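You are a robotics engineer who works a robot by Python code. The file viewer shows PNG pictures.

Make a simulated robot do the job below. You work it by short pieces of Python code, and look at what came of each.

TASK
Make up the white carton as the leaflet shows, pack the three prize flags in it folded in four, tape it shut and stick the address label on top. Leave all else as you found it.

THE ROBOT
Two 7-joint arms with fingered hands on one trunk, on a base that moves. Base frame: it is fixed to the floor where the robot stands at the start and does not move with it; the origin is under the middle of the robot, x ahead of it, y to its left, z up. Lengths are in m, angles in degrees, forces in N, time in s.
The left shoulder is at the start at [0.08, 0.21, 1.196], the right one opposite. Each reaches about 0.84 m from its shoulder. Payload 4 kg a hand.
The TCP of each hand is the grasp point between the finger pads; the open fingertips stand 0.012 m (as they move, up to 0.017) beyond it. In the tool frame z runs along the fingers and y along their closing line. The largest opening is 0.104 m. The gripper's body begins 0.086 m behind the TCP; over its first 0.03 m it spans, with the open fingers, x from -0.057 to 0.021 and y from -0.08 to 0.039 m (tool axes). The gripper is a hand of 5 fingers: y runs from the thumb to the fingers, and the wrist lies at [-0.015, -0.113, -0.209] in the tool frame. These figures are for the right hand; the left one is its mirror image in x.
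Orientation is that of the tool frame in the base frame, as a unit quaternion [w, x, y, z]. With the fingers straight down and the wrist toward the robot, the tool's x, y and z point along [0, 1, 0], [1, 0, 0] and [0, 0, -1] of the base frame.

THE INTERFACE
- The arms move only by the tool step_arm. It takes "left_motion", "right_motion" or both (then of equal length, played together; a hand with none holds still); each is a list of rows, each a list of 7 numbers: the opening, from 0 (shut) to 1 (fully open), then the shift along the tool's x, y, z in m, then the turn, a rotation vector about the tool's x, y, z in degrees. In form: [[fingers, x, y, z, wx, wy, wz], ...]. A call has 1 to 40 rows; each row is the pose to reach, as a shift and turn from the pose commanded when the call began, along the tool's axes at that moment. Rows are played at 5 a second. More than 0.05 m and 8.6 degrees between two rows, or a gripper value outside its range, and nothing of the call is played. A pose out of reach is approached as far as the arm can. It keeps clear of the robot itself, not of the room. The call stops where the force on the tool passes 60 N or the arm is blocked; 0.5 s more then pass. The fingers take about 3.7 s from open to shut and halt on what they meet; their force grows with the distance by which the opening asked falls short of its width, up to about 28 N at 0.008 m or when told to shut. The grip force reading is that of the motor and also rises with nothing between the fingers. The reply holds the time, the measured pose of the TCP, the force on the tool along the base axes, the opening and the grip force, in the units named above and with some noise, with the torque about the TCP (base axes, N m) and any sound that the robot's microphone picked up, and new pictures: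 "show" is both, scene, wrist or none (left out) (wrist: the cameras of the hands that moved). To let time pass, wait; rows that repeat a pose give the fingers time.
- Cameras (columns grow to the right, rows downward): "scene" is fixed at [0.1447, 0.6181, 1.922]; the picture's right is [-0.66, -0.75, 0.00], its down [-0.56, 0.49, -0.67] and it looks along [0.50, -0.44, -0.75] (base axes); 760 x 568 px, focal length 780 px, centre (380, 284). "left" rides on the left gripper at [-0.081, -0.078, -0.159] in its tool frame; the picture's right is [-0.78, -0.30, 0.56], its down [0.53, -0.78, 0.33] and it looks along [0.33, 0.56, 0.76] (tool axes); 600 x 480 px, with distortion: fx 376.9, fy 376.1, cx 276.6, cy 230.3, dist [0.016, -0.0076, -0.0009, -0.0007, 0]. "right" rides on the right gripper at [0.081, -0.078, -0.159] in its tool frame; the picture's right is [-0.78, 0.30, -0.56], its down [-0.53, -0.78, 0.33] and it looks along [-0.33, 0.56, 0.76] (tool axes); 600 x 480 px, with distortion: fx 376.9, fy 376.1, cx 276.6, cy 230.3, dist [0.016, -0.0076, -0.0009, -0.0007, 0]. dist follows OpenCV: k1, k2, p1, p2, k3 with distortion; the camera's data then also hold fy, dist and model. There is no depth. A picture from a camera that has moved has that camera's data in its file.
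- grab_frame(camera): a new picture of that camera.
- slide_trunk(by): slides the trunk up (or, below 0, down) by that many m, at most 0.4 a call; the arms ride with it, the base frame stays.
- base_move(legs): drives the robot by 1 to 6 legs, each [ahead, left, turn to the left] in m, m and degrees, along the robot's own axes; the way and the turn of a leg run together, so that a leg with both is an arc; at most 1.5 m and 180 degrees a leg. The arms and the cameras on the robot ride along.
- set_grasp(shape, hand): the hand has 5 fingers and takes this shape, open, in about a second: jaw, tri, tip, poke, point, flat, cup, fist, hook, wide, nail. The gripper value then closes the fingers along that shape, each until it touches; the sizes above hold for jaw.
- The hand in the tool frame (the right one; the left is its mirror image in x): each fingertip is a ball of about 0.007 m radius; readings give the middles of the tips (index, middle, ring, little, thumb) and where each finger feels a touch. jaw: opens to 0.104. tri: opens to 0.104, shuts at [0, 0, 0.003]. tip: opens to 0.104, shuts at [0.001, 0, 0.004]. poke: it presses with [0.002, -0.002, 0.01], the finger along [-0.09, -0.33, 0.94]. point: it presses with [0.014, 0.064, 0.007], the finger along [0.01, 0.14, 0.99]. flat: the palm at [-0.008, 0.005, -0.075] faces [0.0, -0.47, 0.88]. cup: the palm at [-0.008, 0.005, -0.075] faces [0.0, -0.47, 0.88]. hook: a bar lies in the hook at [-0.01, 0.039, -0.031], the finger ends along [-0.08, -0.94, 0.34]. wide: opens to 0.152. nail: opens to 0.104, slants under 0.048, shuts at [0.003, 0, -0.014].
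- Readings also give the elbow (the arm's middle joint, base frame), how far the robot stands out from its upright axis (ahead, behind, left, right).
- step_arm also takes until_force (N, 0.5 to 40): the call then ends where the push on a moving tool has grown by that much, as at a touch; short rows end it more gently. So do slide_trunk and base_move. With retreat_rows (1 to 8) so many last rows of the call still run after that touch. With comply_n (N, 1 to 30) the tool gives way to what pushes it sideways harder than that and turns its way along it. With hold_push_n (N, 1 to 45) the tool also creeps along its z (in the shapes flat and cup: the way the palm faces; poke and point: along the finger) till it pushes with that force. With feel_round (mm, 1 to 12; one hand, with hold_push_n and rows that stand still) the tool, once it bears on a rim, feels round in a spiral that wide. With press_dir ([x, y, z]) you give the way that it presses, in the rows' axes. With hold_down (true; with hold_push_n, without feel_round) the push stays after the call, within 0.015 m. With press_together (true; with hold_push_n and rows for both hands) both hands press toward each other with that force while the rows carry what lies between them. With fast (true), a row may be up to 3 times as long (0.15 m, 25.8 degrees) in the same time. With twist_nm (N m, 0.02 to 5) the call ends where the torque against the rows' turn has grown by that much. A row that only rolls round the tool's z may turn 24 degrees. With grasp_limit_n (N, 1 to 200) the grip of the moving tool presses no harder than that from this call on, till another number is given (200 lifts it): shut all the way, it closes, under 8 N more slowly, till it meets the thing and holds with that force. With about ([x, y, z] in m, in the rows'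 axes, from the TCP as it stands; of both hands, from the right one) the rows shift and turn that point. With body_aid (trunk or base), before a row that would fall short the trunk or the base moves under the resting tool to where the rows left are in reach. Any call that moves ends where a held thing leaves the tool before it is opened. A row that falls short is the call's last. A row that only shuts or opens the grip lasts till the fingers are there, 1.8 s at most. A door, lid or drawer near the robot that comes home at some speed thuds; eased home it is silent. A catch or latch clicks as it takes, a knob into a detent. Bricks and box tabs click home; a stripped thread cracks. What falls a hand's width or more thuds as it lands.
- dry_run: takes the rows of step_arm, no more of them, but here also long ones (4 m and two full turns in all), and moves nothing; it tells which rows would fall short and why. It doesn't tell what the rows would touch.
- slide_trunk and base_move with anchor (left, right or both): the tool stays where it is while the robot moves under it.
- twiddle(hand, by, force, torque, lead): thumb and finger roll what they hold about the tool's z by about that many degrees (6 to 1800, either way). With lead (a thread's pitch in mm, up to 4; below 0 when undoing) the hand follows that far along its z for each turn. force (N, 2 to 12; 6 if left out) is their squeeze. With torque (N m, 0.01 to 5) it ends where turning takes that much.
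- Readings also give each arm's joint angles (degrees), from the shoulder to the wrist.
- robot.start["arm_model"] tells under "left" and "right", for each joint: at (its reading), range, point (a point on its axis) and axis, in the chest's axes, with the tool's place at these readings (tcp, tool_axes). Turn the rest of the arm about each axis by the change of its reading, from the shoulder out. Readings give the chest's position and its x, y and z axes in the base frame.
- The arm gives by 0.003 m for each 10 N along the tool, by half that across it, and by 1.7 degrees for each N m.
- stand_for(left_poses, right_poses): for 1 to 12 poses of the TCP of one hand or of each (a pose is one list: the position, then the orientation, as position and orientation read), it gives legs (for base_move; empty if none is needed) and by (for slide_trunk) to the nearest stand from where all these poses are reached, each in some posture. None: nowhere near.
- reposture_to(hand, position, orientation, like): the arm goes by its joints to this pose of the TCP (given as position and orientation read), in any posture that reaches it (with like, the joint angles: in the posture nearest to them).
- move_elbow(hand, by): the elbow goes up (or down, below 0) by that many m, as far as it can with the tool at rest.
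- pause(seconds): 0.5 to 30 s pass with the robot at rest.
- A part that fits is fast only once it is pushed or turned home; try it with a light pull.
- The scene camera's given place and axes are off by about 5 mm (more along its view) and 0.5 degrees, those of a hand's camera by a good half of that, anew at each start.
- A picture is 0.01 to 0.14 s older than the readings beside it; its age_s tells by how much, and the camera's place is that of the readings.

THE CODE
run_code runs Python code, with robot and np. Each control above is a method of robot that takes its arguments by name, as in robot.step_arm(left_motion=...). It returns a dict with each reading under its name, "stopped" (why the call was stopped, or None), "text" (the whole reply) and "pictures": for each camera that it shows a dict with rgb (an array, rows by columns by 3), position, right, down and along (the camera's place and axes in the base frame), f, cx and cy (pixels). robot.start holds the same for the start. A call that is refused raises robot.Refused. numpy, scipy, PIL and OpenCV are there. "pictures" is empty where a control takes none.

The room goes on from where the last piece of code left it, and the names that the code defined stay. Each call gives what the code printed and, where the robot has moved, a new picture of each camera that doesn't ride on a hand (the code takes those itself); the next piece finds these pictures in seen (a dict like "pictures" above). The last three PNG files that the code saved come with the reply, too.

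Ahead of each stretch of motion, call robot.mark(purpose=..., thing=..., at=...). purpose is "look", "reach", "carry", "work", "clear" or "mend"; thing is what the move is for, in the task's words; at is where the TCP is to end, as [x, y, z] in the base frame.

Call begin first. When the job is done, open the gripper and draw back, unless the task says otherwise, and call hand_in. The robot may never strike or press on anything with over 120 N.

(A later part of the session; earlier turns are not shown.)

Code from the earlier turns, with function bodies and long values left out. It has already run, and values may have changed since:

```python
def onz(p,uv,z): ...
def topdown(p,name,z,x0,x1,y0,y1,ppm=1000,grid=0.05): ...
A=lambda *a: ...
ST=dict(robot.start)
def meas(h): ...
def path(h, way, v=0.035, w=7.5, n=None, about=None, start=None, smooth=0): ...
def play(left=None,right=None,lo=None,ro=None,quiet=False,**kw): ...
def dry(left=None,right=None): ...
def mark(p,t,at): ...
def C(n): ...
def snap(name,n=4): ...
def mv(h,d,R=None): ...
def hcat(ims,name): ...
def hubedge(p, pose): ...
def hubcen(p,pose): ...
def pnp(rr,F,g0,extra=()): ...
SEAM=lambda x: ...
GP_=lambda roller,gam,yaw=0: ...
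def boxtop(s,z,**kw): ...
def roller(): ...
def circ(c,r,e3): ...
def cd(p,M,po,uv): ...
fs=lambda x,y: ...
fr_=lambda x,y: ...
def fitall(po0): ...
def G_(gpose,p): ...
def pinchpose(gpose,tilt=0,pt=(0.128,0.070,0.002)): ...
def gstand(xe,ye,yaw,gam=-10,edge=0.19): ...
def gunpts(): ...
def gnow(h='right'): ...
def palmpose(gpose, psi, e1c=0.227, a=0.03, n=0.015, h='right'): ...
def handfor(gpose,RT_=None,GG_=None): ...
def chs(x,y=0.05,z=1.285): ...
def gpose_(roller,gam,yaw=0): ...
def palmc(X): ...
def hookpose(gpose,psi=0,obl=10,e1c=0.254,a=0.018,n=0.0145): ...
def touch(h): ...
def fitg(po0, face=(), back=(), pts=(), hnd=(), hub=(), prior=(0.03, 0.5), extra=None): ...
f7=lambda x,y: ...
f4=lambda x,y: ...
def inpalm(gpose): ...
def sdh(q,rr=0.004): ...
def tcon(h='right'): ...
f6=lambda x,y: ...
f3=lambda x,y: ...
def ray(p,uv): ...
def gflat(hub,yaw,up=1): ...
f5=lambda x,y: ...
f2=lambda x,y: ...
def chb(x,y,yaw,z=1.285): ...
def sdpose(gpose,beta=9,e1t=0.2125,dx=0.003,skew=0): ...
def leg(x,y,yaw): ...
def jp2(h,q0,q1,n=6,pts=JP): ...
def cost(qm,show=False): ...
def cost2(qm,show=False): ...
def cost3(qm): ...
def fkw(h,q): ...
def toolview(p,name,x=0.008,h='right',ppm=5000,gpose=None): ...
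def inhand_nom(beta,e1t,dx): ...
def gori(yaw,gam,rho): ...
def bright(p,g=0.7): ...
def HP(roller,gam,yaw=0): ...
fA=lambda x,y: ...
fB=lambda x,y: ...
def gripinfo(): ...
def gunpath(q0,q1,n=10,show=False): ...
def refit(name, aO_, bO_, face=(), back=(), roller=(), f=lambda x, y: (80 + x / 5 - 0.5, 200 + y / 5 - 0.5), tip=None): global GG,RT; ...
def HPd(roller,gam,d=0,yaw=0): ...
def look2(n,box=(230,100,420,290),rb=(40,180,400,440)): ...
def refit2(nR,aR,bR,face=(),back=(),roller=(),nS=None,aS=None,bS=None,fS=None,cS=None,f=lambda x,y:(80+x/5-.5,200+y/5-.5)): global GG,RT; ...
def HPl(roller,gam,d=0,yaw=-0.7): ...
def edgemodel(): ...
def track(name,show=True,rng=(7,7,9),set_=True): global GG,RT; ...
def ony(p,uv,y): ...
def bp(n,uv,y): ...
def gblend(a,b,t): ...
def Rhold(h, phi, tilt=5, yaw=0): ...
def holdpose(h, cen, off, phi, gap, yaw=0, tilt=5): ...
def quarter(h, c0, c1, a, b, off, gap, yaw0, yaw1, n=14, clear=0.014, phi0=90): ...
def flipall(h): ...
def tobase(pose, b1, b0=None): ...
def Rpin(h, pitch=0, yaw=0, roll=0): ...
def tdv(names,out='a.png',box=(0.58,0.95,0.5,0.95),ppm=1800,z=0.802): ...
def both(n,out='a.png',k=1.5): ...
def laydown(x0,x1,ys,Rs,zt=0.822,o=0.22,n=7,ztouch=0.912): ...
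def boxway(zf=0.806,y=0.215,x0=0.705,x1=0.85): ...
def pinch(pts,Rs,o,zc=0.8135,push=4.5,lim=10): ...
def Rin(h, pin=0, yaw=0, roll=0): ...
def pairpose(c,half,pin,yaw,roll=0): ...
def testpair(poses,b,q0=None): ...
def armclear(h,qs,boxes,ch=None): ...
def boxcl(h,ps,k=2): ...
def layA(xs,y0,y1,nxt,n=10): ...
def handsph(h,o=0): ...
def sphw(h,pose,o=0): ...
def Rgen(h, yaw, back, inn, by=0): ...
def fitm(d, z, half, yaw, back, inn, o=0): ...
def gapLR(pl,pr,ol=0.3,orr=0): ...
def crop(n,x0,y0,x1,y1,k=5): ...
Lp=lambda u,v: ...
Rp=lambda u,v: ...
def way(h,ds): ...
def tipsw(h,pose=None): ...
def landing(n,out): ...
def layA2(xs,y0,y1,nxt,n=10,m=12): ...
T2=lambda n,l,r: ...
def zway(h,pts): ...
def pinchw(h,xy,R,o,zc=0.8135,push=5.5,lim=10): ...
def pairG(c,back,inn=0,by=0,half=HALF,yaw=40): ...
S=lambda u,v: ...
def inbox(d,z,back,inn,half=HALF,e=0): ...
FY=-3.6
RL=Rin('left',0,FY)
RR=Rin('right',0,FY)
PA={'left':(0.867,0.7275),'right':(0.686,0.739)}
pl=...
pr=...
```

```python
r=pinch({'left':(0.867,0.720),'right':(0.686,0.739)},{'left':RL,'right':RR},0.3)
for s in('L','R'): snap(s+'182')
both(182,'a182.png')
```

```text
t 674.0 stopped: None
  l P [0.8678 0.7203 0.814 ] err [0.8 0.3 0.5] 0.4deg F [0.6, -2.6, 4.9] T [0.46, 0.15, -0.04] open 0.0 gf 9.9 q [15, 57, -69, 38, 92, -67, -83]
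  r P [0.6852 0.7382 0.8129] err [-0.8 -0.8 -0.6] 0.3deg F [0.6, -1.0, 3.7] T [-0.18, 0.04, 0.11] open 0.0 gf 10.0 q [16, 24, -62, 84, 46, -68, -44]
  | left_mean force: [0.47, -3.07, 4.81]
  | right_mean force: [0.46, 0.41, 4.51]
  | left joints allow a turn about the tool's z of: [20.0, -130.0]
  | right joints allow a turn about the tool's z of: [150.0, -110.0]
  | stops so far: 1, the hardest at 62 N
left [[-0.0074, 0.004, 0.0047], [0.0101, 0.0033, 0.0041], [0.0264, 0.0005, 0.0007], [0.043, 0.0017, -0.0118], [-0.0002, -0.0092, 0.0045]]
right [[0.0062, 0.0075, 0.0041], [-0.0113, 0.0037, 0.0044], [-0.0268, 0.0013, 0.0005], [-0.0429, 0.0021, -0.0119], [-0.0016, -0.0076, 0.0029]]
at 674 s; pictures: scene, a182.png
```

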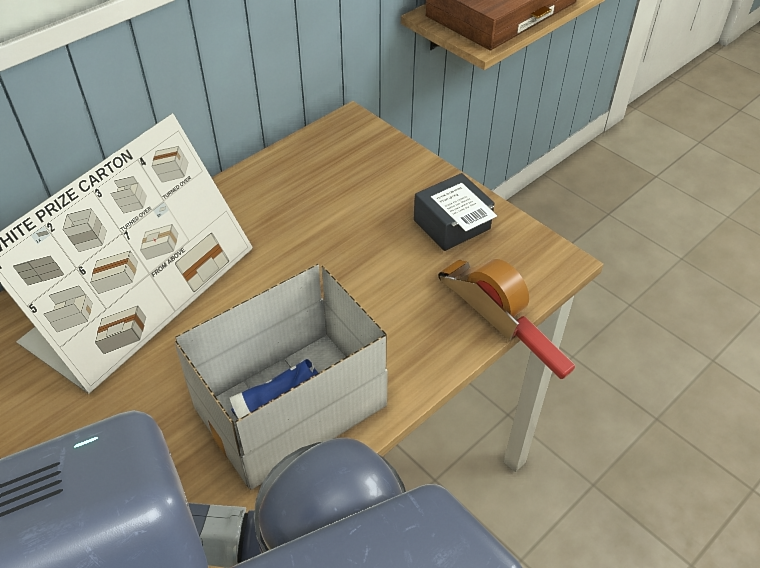

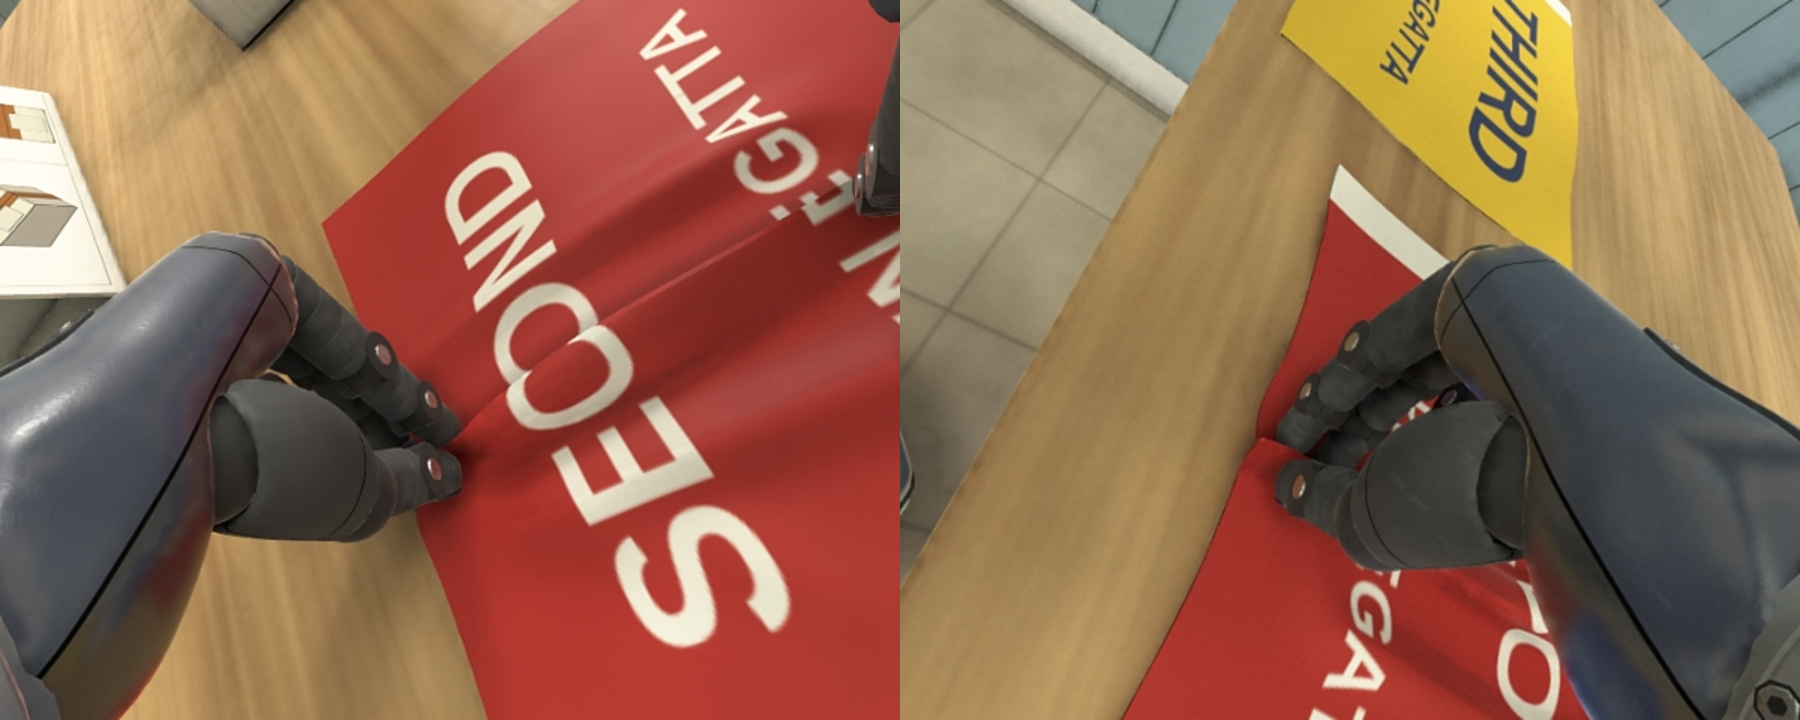

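```python
mark('work','red prize flag',[0.76,0.80,0.995])
pl=path('left',[(A(0.866,0.725,0.87),RL),(A(0.852,0.80,0.995),Rin('left'))],n=8,smooth=0.5)
pr=path('right',[(A(0.685,0.741,0.87),RR),(A(0.671,0.80,0.995),Rin('right'))],n=8,smooth=0.5)
dry(pl,pr)
r=play(pl,pr,lo=0,ro=0)
for s in('L','R'): snap(s+'183',2)
both(183,'a183.png')
```

```text
every row is in reach
left fingertips at the last pose, as now bent (base frame): [[0.844, 0.796, 0.988], [0.861, 0.797, 0.99], [0.878, 0.8, 0.993], [0.894, 0.798, 1.006], [0.85, 0.809, 0.988]]
right fingertips at the last pose, as now bent (base frame): [[0.666, 0.807, 0.99], [0.683, 0.805, 0.99], [0.699, 0.801, 0.993], [0.715, 0.802, 1.006], [0.673, 0.792, 0.991]]
t 676.2 stopped: None
  l P [0.8515 0.8002 0.9943] err [-0.5  0.2 -0.7] 0.5deg F [1.2, -2.1, -0.6] T [0.22, 0.26, -0.1] open 0.0 gf 10.3 q [34, 69, -66, 66, 94, -84, -64]
  r P [0.6722 0.8    0.9936] err [ 1.2  0.  -1.4] 0.4deg F [-1.0, -0.4, -0.4] T [-0.24, -0.12, -0.15] open 0.0 gf 9.6 q [-2, 48, -51, 93, 56, -85, -20]
  | left joints allow a turn about the tool's z of: [100.0, -230.0]
  | right joints allow a turn about the tool's z of: [90.0, -130.0]
  | stops so far: 1, the hardest at 62 N
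at 676 s; pictures: scene, a183.png
```

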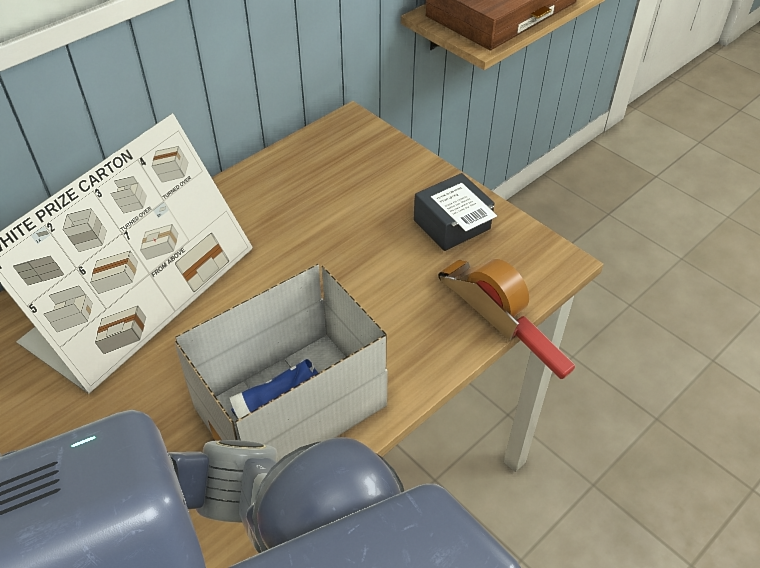

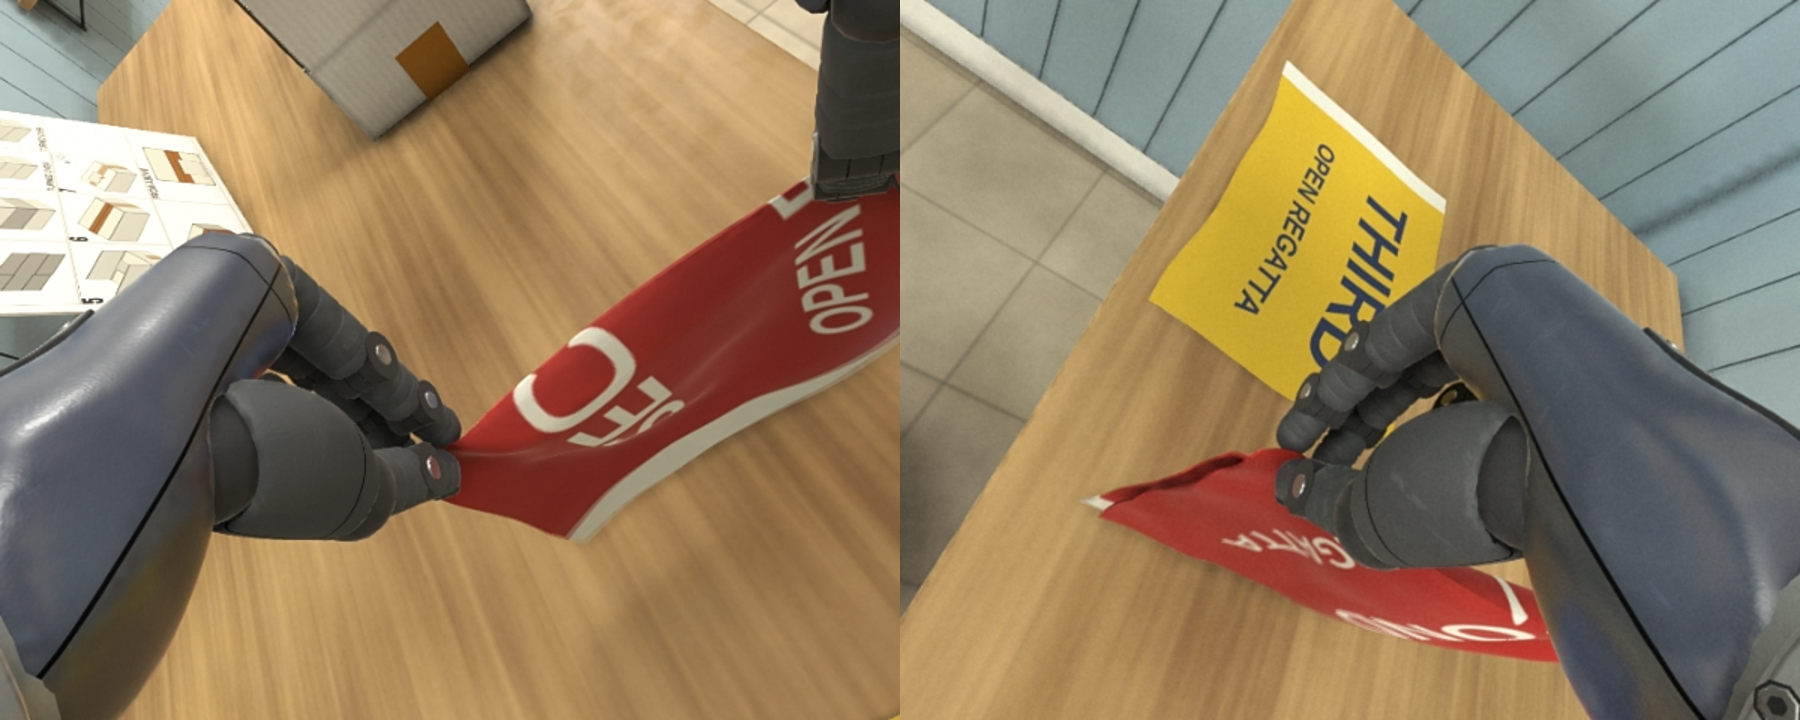

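```python
mark('work','red prize flag',[0.76,0.652,0.822])
nxt={'left':[(A(0.81,0.75,0.90),Rgen('left',55,0,0)),(A(0.76,0.80,0.91),Rgen('left',15,0,0))],'right':[(A(0.70,0.61,0.90),Rgen('right',70,0,0)),(A(0.75,0.59,0.92),Rgen('right',42,0,0))]}
ps,oo=layA2({'left':0.852,'right':0.671},0.80,0.652,nxt)
dry(ps['left'],ps['right'])
r=play(ps['left'],ps['right'],lo=oo,ro=oo)
for s in('L','R'): snap(s+'184')
hcat([topdown(C(n),'/tmp/t.jpg',0.803,0.60,0.92,0.56,0.88,2400,0.05) for n in('L184','R184')],'t184.png');both(184,'a184.png')
```

```text
every row is in reach
left fingertips at the last pose, as now bent (base frame): [[0.761, 0.793, 0.903], [0.765, 0.809, 0.904], [0.766, 0.827, 0.908], [0.773, 0.842, 0.92], [0.751, 0.803, 0.904]]
right fingertips at the last pose, as now bent (base frame): [[0.752, 0.599, 0.914], [0.762, 0.586, 0.913], [0.769, 0.57, 0.917], [0.781, 0.559, 0.93], [0.746, 0.585, 0.915]]
t 682.2 stopped: None
  l P [0.7597 0.8006 0.9092] err [-0.3  0.6 -0.8] 0.6deg F [0.6, -2.6, 1.1] T [0.57, 0.16, 0.1] open 0.022 gf 0.0 q [61, 36, -89, 113, 21, -75, 26]
  r P [0.7505 0.5896 0.918 ] err [ 0.5 -0.4 -2. ] 0.3deg F [-0.4, 0.8, -0.8] T [-0.44, -0.01, -0.18] open 0.0212 gf 0.1 q [35, 20, -52, 108, 28, -83, -15]
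  | left joints allow a turn about the tool's z of: [210.0, -60.0]
  | right joints allow a turn about the tool's z of: [90.0, -190.0]
  | stops so far: 1, the hardest at 62 N
at 682 s; pictures: scene, t184.png, a184.png
```

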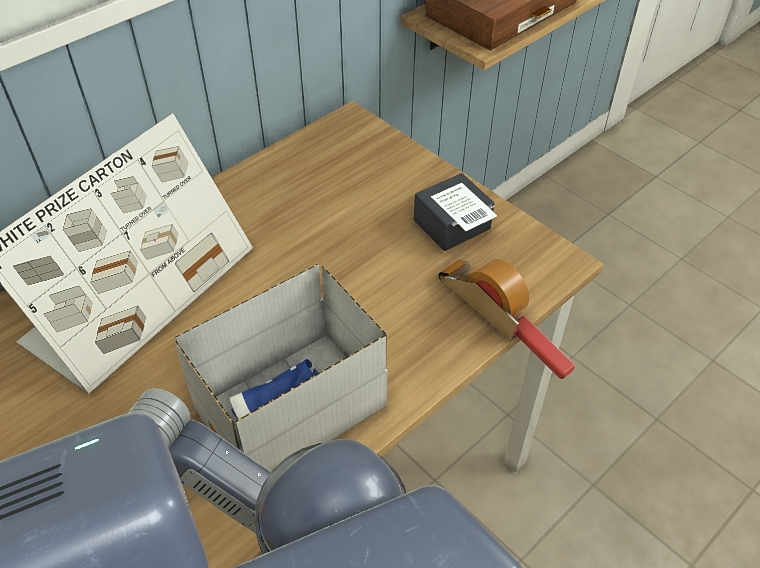

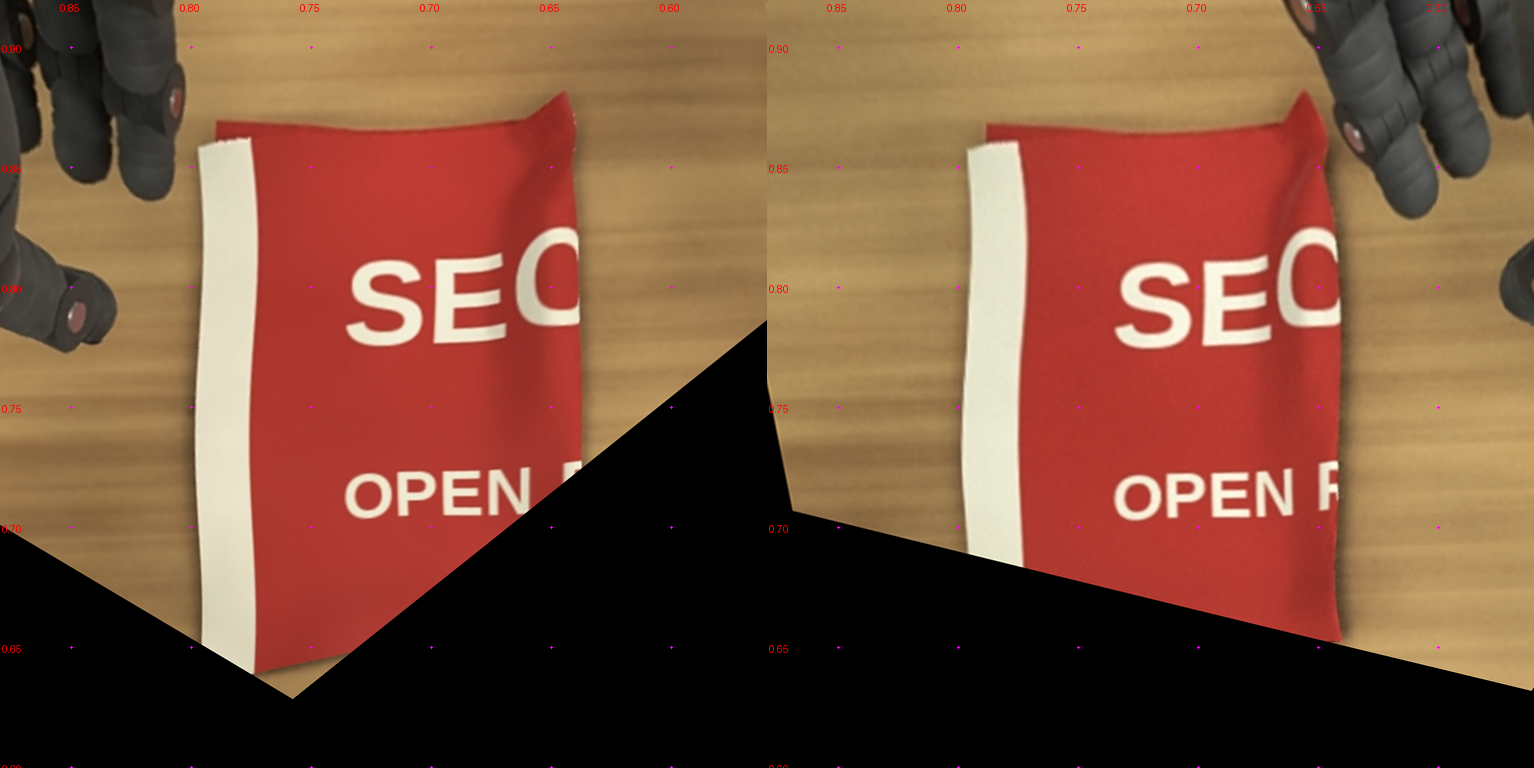

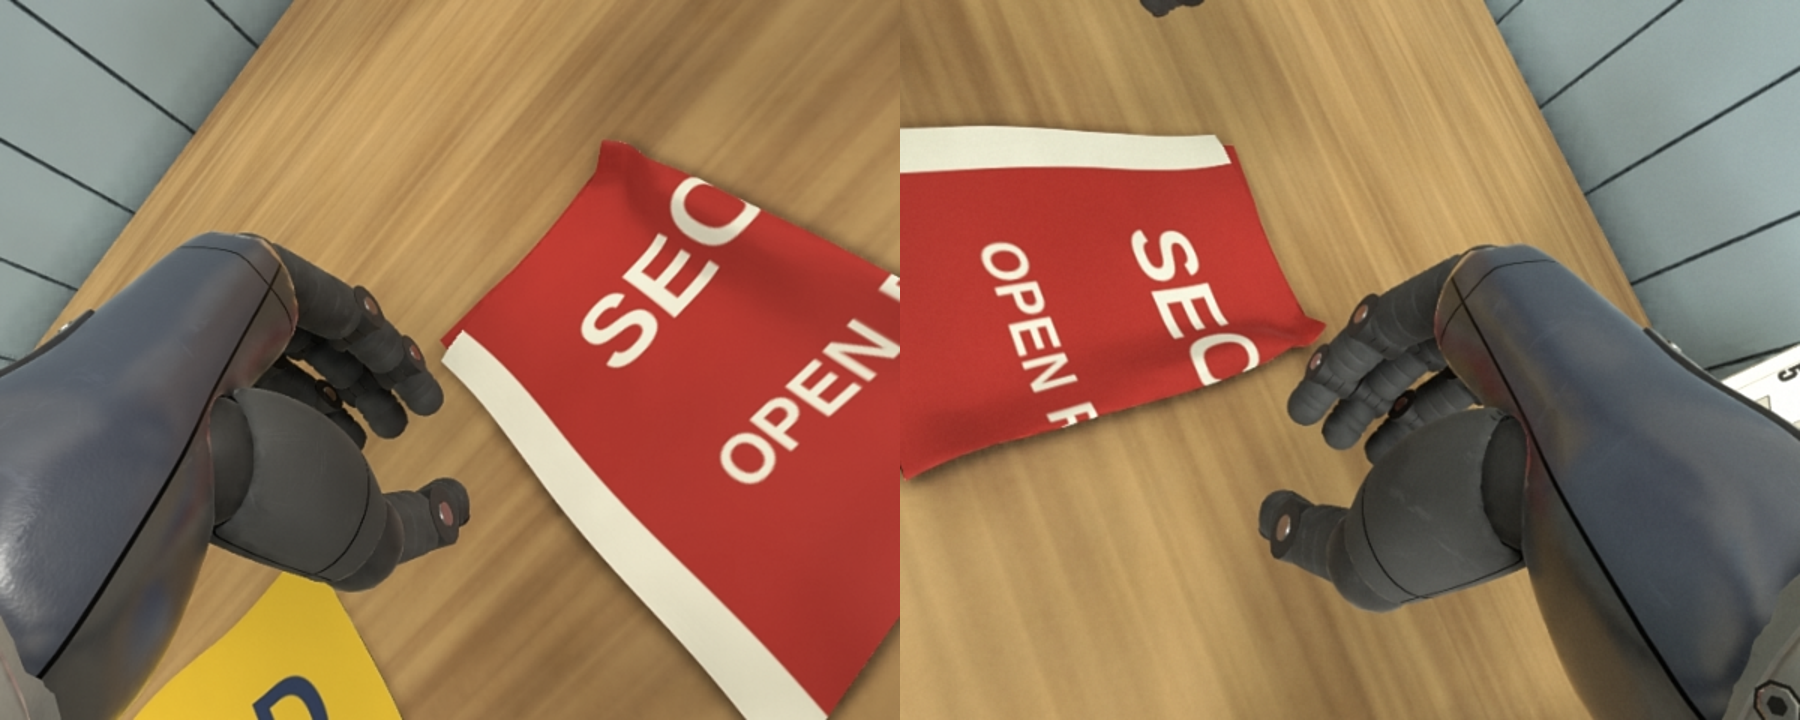

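```python
mark('reach','red prize flag',[0.747,0.761,0.8135])
RL=Rgen('left',5,0,0)
pl=path('left',[(A(0.749,0.766,0.87),RL),(A(0.747,0.761,0.84),RL)],n=4,smooth=0.4)
dry(pl)
r=play(pl,lo=[0.4,0.5,0.6,0.6],quiet=True)
r=pinchw('left',(0.747,0.761),RL,0.6)
for s in('L','R'): snap(s+'185')
hcat([topdown(C(n),'/tmp/t.jpg',0.803,0.60,0.92,0.56,0.88,2400,0.05) for n in('L185','R185')],'t185.png');both(185,'a185.png')
```

```text
every row is in reach
left fingertips at the last pose, as now bent (base frame): [[0.764, 0.754, 0.834], [0.765, 0.771, 0.834], [0.768, 0.788, 0.837], [0.771, 0.803, 0.85], [0.728, 0.763, 0.835]]
t 687.8 stopped: None
  l P [0.7465 0.7604 0.8151] err [-0.5 -0.6  1.6] 0.4deg F [1.2, -4.2, 5.3] T [0.53, 0.28, 0.17] open 0.0 gf 9.6 q [63, 24, -103, 101, 0, -66, 43]
  | left_mean force: [1.88, -3.07, 5.97]
  | right_mean force: [-0.15, 0.62, -0.82]
  | left joints allow a turn about the tool's z of: [220.0, -80.0]
  | stops so far: 1, the hardest at 62 N
left [[-0.0049, 0.004, 0.004], [0.011, 0.003, 0.0055], [0.0283, 0.0001, 0.0], [0.0434, 0.0024, -0.0119], [0.0002, -0.0129, 0.0038]]
at 688 s; pictures: scene, t185.png, a185.png
```

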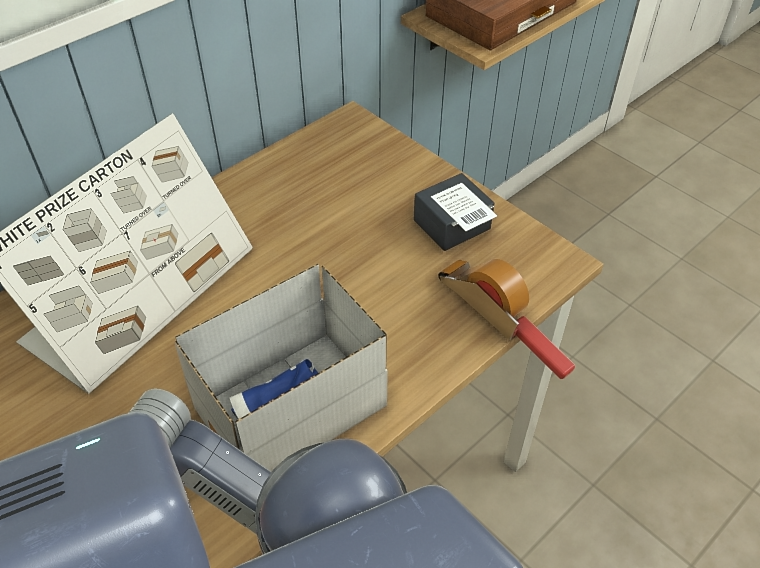

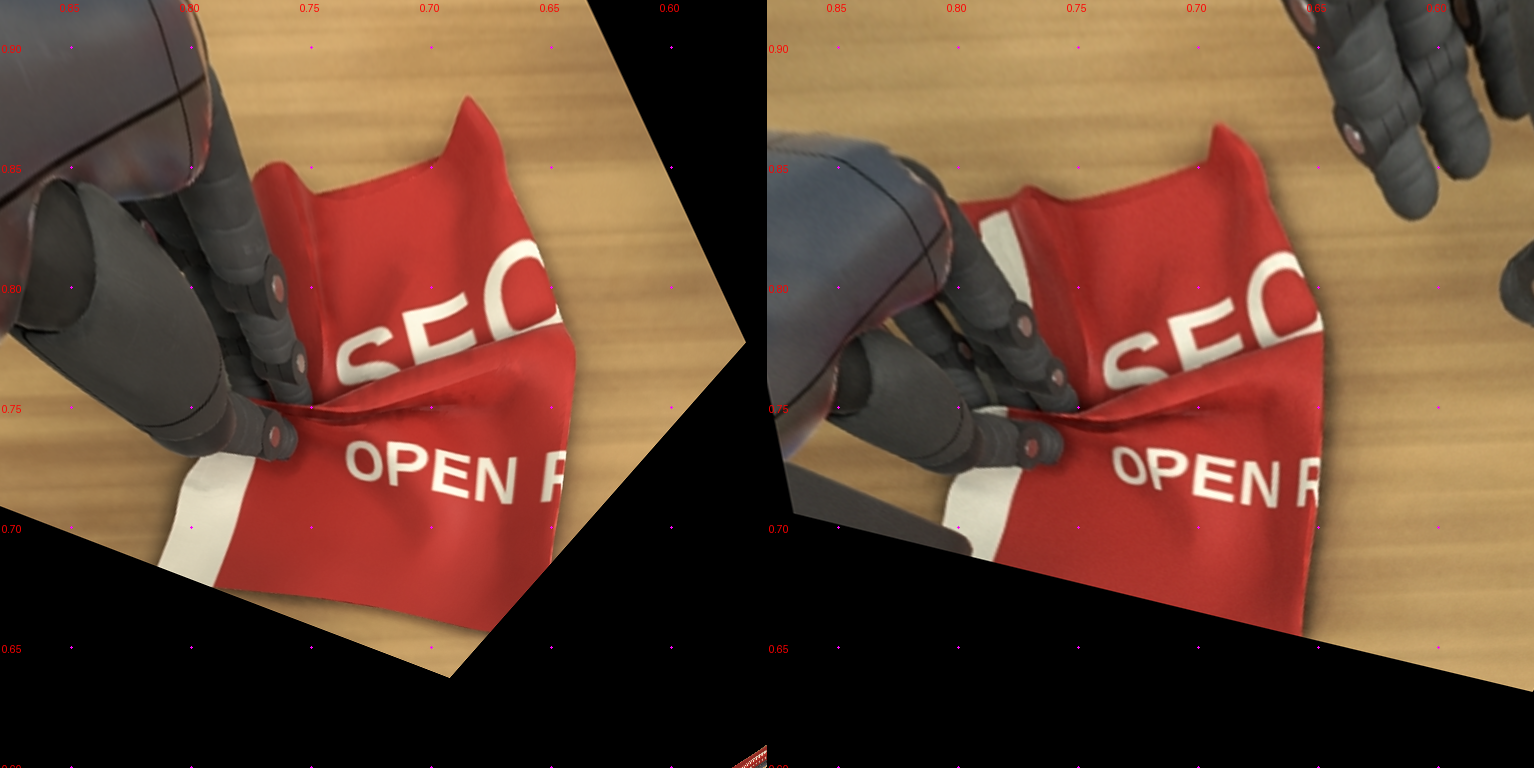

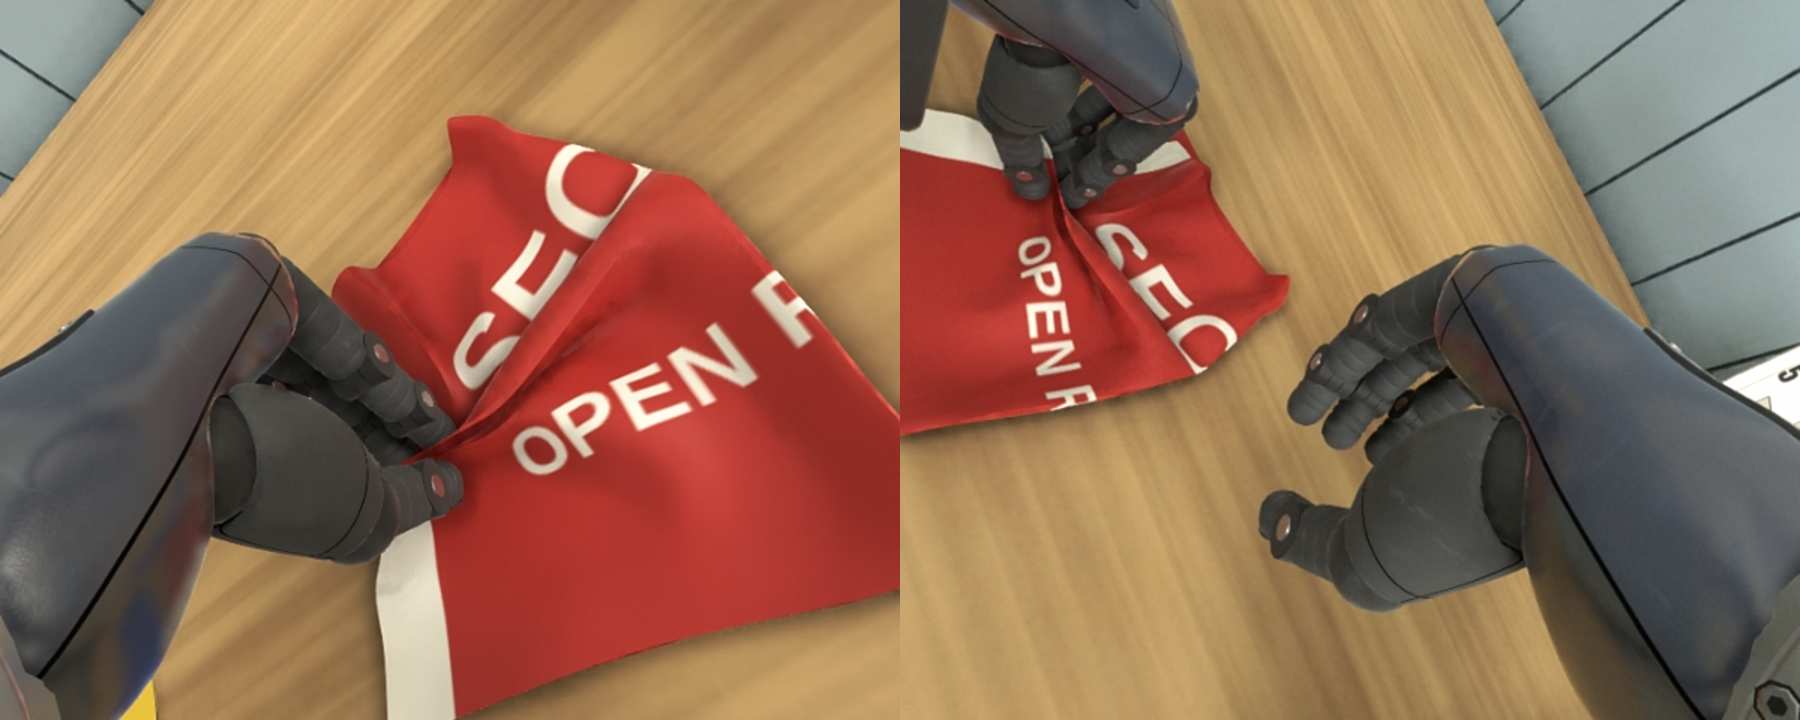

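```python
mark('reach','red prize flag',[0.748,0.666,0.8135])
RR=Rgen('right',35,0,0);RL2=Rgen('left',40,0,0)
pl=path('left',[(A(0.747,0.762,0.82),RL2)],n=6)
pr=path('right',[(A(0.748,0.635,0.885),Rgen('right',38,0,0)),(A(0.748,0.666,0.84),RR)],n=6,smooth=0.4)
print([gapLR(a,b,0,0.4) for a,b in zip(pl,pr)],gapLR(pl[-1],(A(0.748,0.666,0.8135),RR),0,0.4));dry(pl,pr)
r=play(pl,pr,lo=0,ro=0.4,quiet=True)
r=pinchw('right',(0.748,0.666),RR,0.4,push=5)
for s in('L','R'): snap(s+'186')
both(186,'a186.png')
```

```text
[np.float64(0.081), np.float64(0.067), np.float64(0.053), np.float64(0.039), np.float64(0.028), np.float64(0.018)] 0.019
every row is in reach
left fingertips at the last pose, as now bent (base frame): [[0.747, 0.757, 0.814], [0.757, 0.771, 0.813], [0.765, 0.785, 0.818], [0.776, 0.795, 0.83], [0.737, 0.772, 0.814]]
right fingertips at the last pose, as now bent (base frame): [[0.76, 0.682, 0.835], [0.769, 0.668, 0.834], [0.78, 0.654, 0.837], [0.79, 0.644, 0.85], [0.733, 0.655, 0.835]]
t 693.2 stopped: None
  r P [0.749  0.6666 0.8141] err [1.  0.6 0.6] 0.4deg F [0.3, 1.6, 4.2] T [-0.36, -0.02, 0.07] open 0.0 gf 9.8 q [25, 12, -59, 93, 11, -62, 0]
  | left_mean force: [2.07, -2.76, 1.72]
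  | right_mean force: [0.36, 1.75, 5.32]
  | right joints allow a turn about the tool's z of: [90.0, -180.0]
  | stops so far: 1, the hardest at 62 N
right [[0.0071, 0.0039, 0.0041], [-0.0111, 0.0042, 0.005], [-0.0284, 0.0, 0.0016], [-0.0427, 0.0016, -0.0131], [-0.0001, -0.0101, 0.0047]]
at 693 s; pictures: scene, a186.png
```

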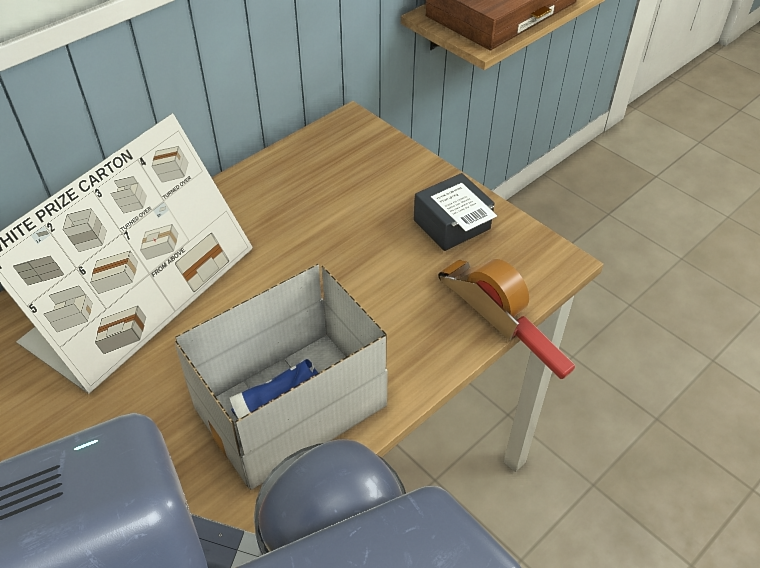

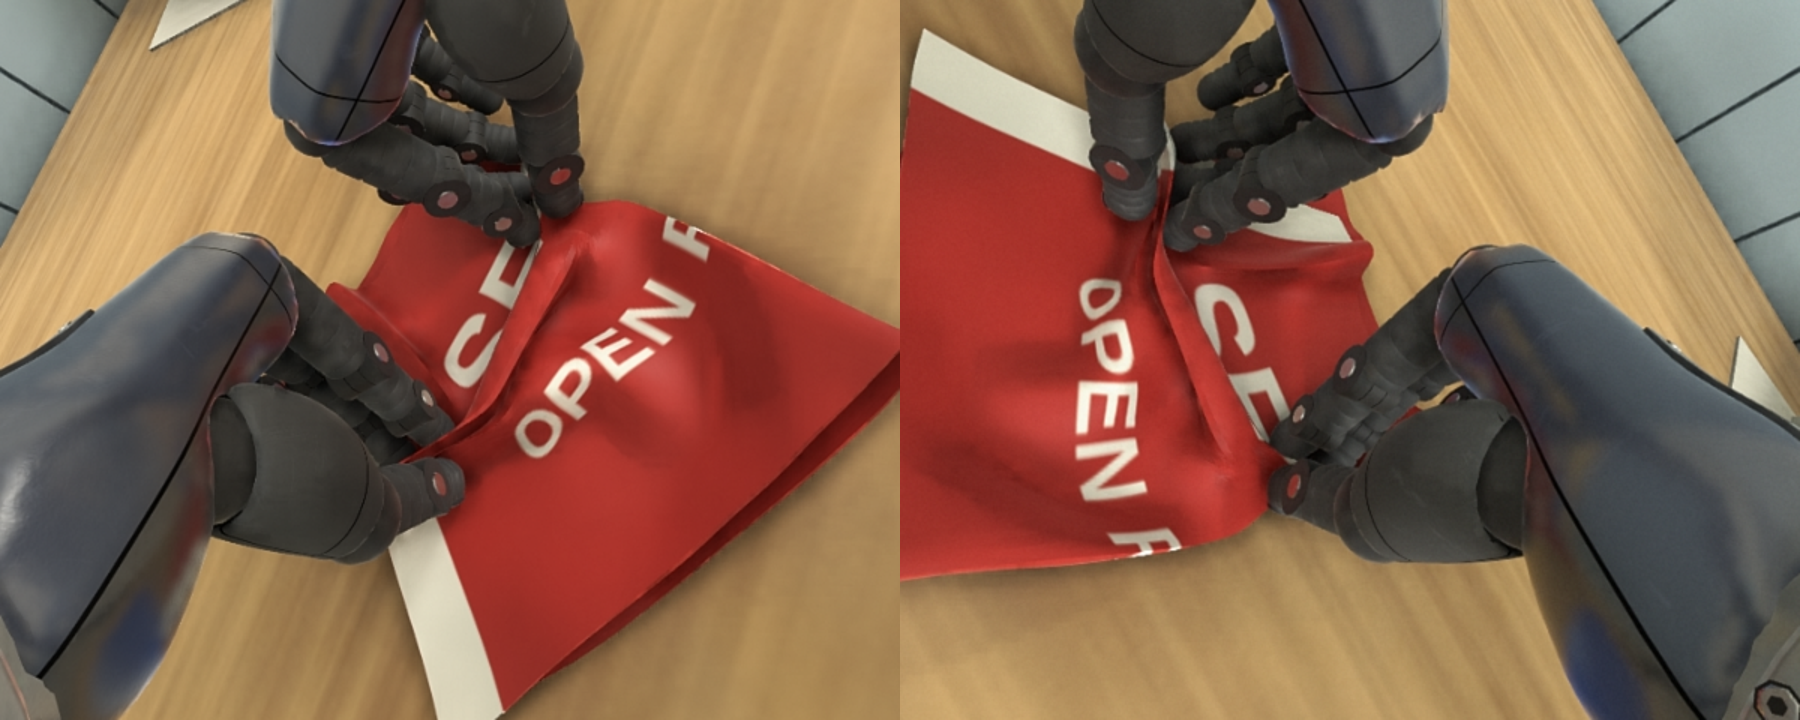

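```python
mark('work','red prize flag',[0.747,0.714,0.875])
pl=path('left',[(A(0.747,0.764,0.872),RL2)],n=4);pr=path('right',[(A(0.748,0.665,0.872),Rgen('right',40,0,0))],n=4)
r=play(pl,pr,lo=0,ro=0)
for s in('L','R'): snap(s+'187')
both(187,'a187.png');print(ST['right_fingertips'])
```

```text
t 694.5 stopped: None
  l P [0.7465 0.7647 0.87  ] err [-0.5  0.7 -2. ] 0.1deg F [0.5, -6.0, 0.9] T [0.59, 0.01, 0.1] open 0.0 gf 10.0 q [59, 50, -102, 105, 41, -54, 13]
  r P [0.7471 0.6649 0.8704] err [-0.9 -0.1 -1.6] 0.4deg F [-0.7, 3.2, -2.2] T [-0.18, -0.17, -0.31] open 0.0 gf 9.7 q [24, 18, -57, 100, 18, -72, -2]
  | left joints allow a turn about the tool's z of: [190.0, -90.0]
  | right joints allow a turn about the tool's z of: [90.0, -180.0]
  | stops so far: 1, the hardest at 62 N
[[0.0071, 0.0039, 0.0041], [-0.0111, 0.0042, 0.005], [-0.0284, 0.0, 0.0016], [-0.0427, 0.0016, -0.0131], [-0.0001, -0.0101, 0.0047]]
at 695 s; pictures: scene, a187.png
```

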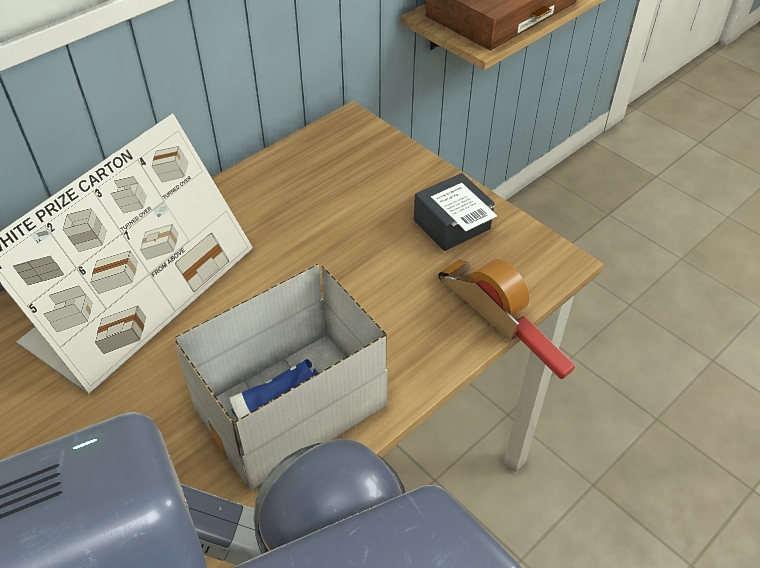

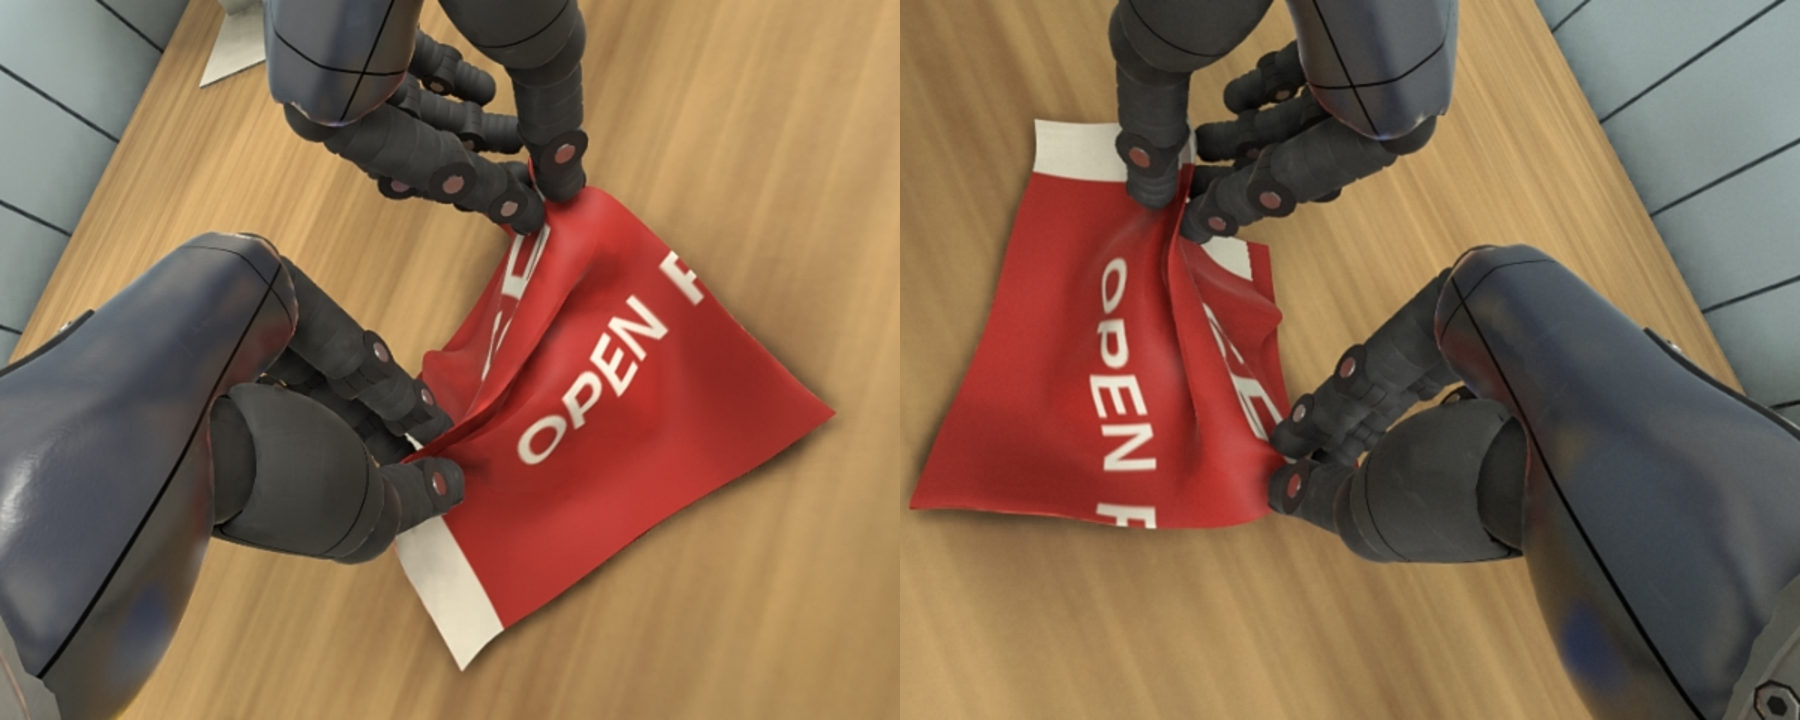

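```python
Pr=meas('right')[0];Pl=meas('left')[0]
for nm,l,r_ in (('F1 near',(835,413),(910,508)),('band near',(463,670),(1035,120)),('R top',(660,272),(1155,520))):
    X,e=T2(187,l,r_);print(nm,X,e,np.linalg.norm(X-Pr),np.linalg.norm(X-Pl))
X,e=T2(174,(822,327),(972,572));print('blue F1 near',X,e,np.linalg.norm(X-A(0.7455,0.6656,0.8765)))
print(onz(C('R187'),((1268-900)/1.5,246/1.5),0.802))
```

```text
F1 near [0.6478 0.7013 0.8123] [0.0004, 0.0004] 0.12066510874615849 0.13069387997879514
band near [0.7286 0.8356 0.8124] [0.0005, 0.0005] 0.18123470233514224 0.09310943852050543
R top [0.7127 0.6666 0.8168] [0.0009, 0.0009] 0.06370205546035829 0.11661247158426435
blue F1 near [0.6554 0.6769 0.8158] [0.0001, 0.0001] 0.10923133819271176
[0.8236 0.768  0.802 ]
at 695 s; pictures: none, as the robot has not moved
```

```python
for yl in (40,50,60):
    print(yl,[(yr,gapLR((A(0.762,0.764,0.82),Rgen('left',yl,0,0)),(A(0.745,0.668,0.8135),Rgen('right',yr,0,0)),0,0.4)) for yr in (5,10,15,20,25,30,35)])
```

```text
40 [(5, np.float64(-0.028)), (10, np.float64(-0.024)), (15, np.float64(-0.016)), (20, np.float64(-0.007)), (25, np.float64(0.003)), (30, np.float64(0.013)), (35, np.float64(0.019))]
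50 [(5, np.float64(-0.011)), (10, np.float64(-0.004)), (15, np.float64(0.004)), (20, np.float64(0.013)), (25, np.float64(0.021)), (30, np.float64(0.018)), (35, np.float64(0.016))]
60 [(5, np.float64(0.008)), (10, np.float64(0.015)), (15, np.float64(0.023)), (20, np.float64(0.021)), (25, np.float64(0.019)), (30, np.float64(0.017)), (35, np.float64(0.015))]
at 695 s; pictures: none, as the robot has not moved
```

```python
mark('mend','red prize flag',[0.745,0.668,0.845])
RL3=Rgen('left',52,0,0);RR3=Rgen('right',22,0,0)
al=path('left',[(A(0.757,0.764,0.82),RL3)],n=3);ar=path('right',[(A(0.758,0.666,0.822),Rgen('right',38,0,0))],n=3)
br=[ar[-1]]+path('right',[(A(0.756,0.663,0.842),Rgen('right',30,0,0)),(A(0.745,0.664,0.848),RR3)],start=ar[-1],n=3)
r=play(al,ar+br,lo=0,ro=[0,0,0,0.25,0.42,0.42,0.42])
for s in('L','R'): snap(s+'188')
landing(188,'a188.png');hcat([topdown(C(n),'/tmp/t.jpg',0.808,0.62,0.90,0.60,0.86,2800,0.05) for n in('L188','R188')],'t188.png')
```

```text
t 697.4 stopped: None
  l P [0.7569 0.7655 0.8184] err [-0.1  1.5 -1.6] 0.4deg F [0.5, -3.0, 2.2] T [0.54, 0.0, 0.17] open 0.0 gf 9.4 q [56, 52, -106, 93, 54, -42, -7]
  r P [0.7446 0.6643 0.8467] err [-0.4  0.3 -1.3] 0.1deg F [0.6, -1.6, -0.8] T [0.18, -0.01, 0.01] open 0.0418 gf 0.0 q [19, 12, -56, 99, 0, -70, 17]
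  | left joints allow a turn about the tool's z of: [160.0, -90.0]
  | right joints allow a turn about the tool's z of: [80.0, -200.0]
  | stops so far: 1, the hardest at 62 N
at 697 s; pictures: scene, a188.png, t188.png
```

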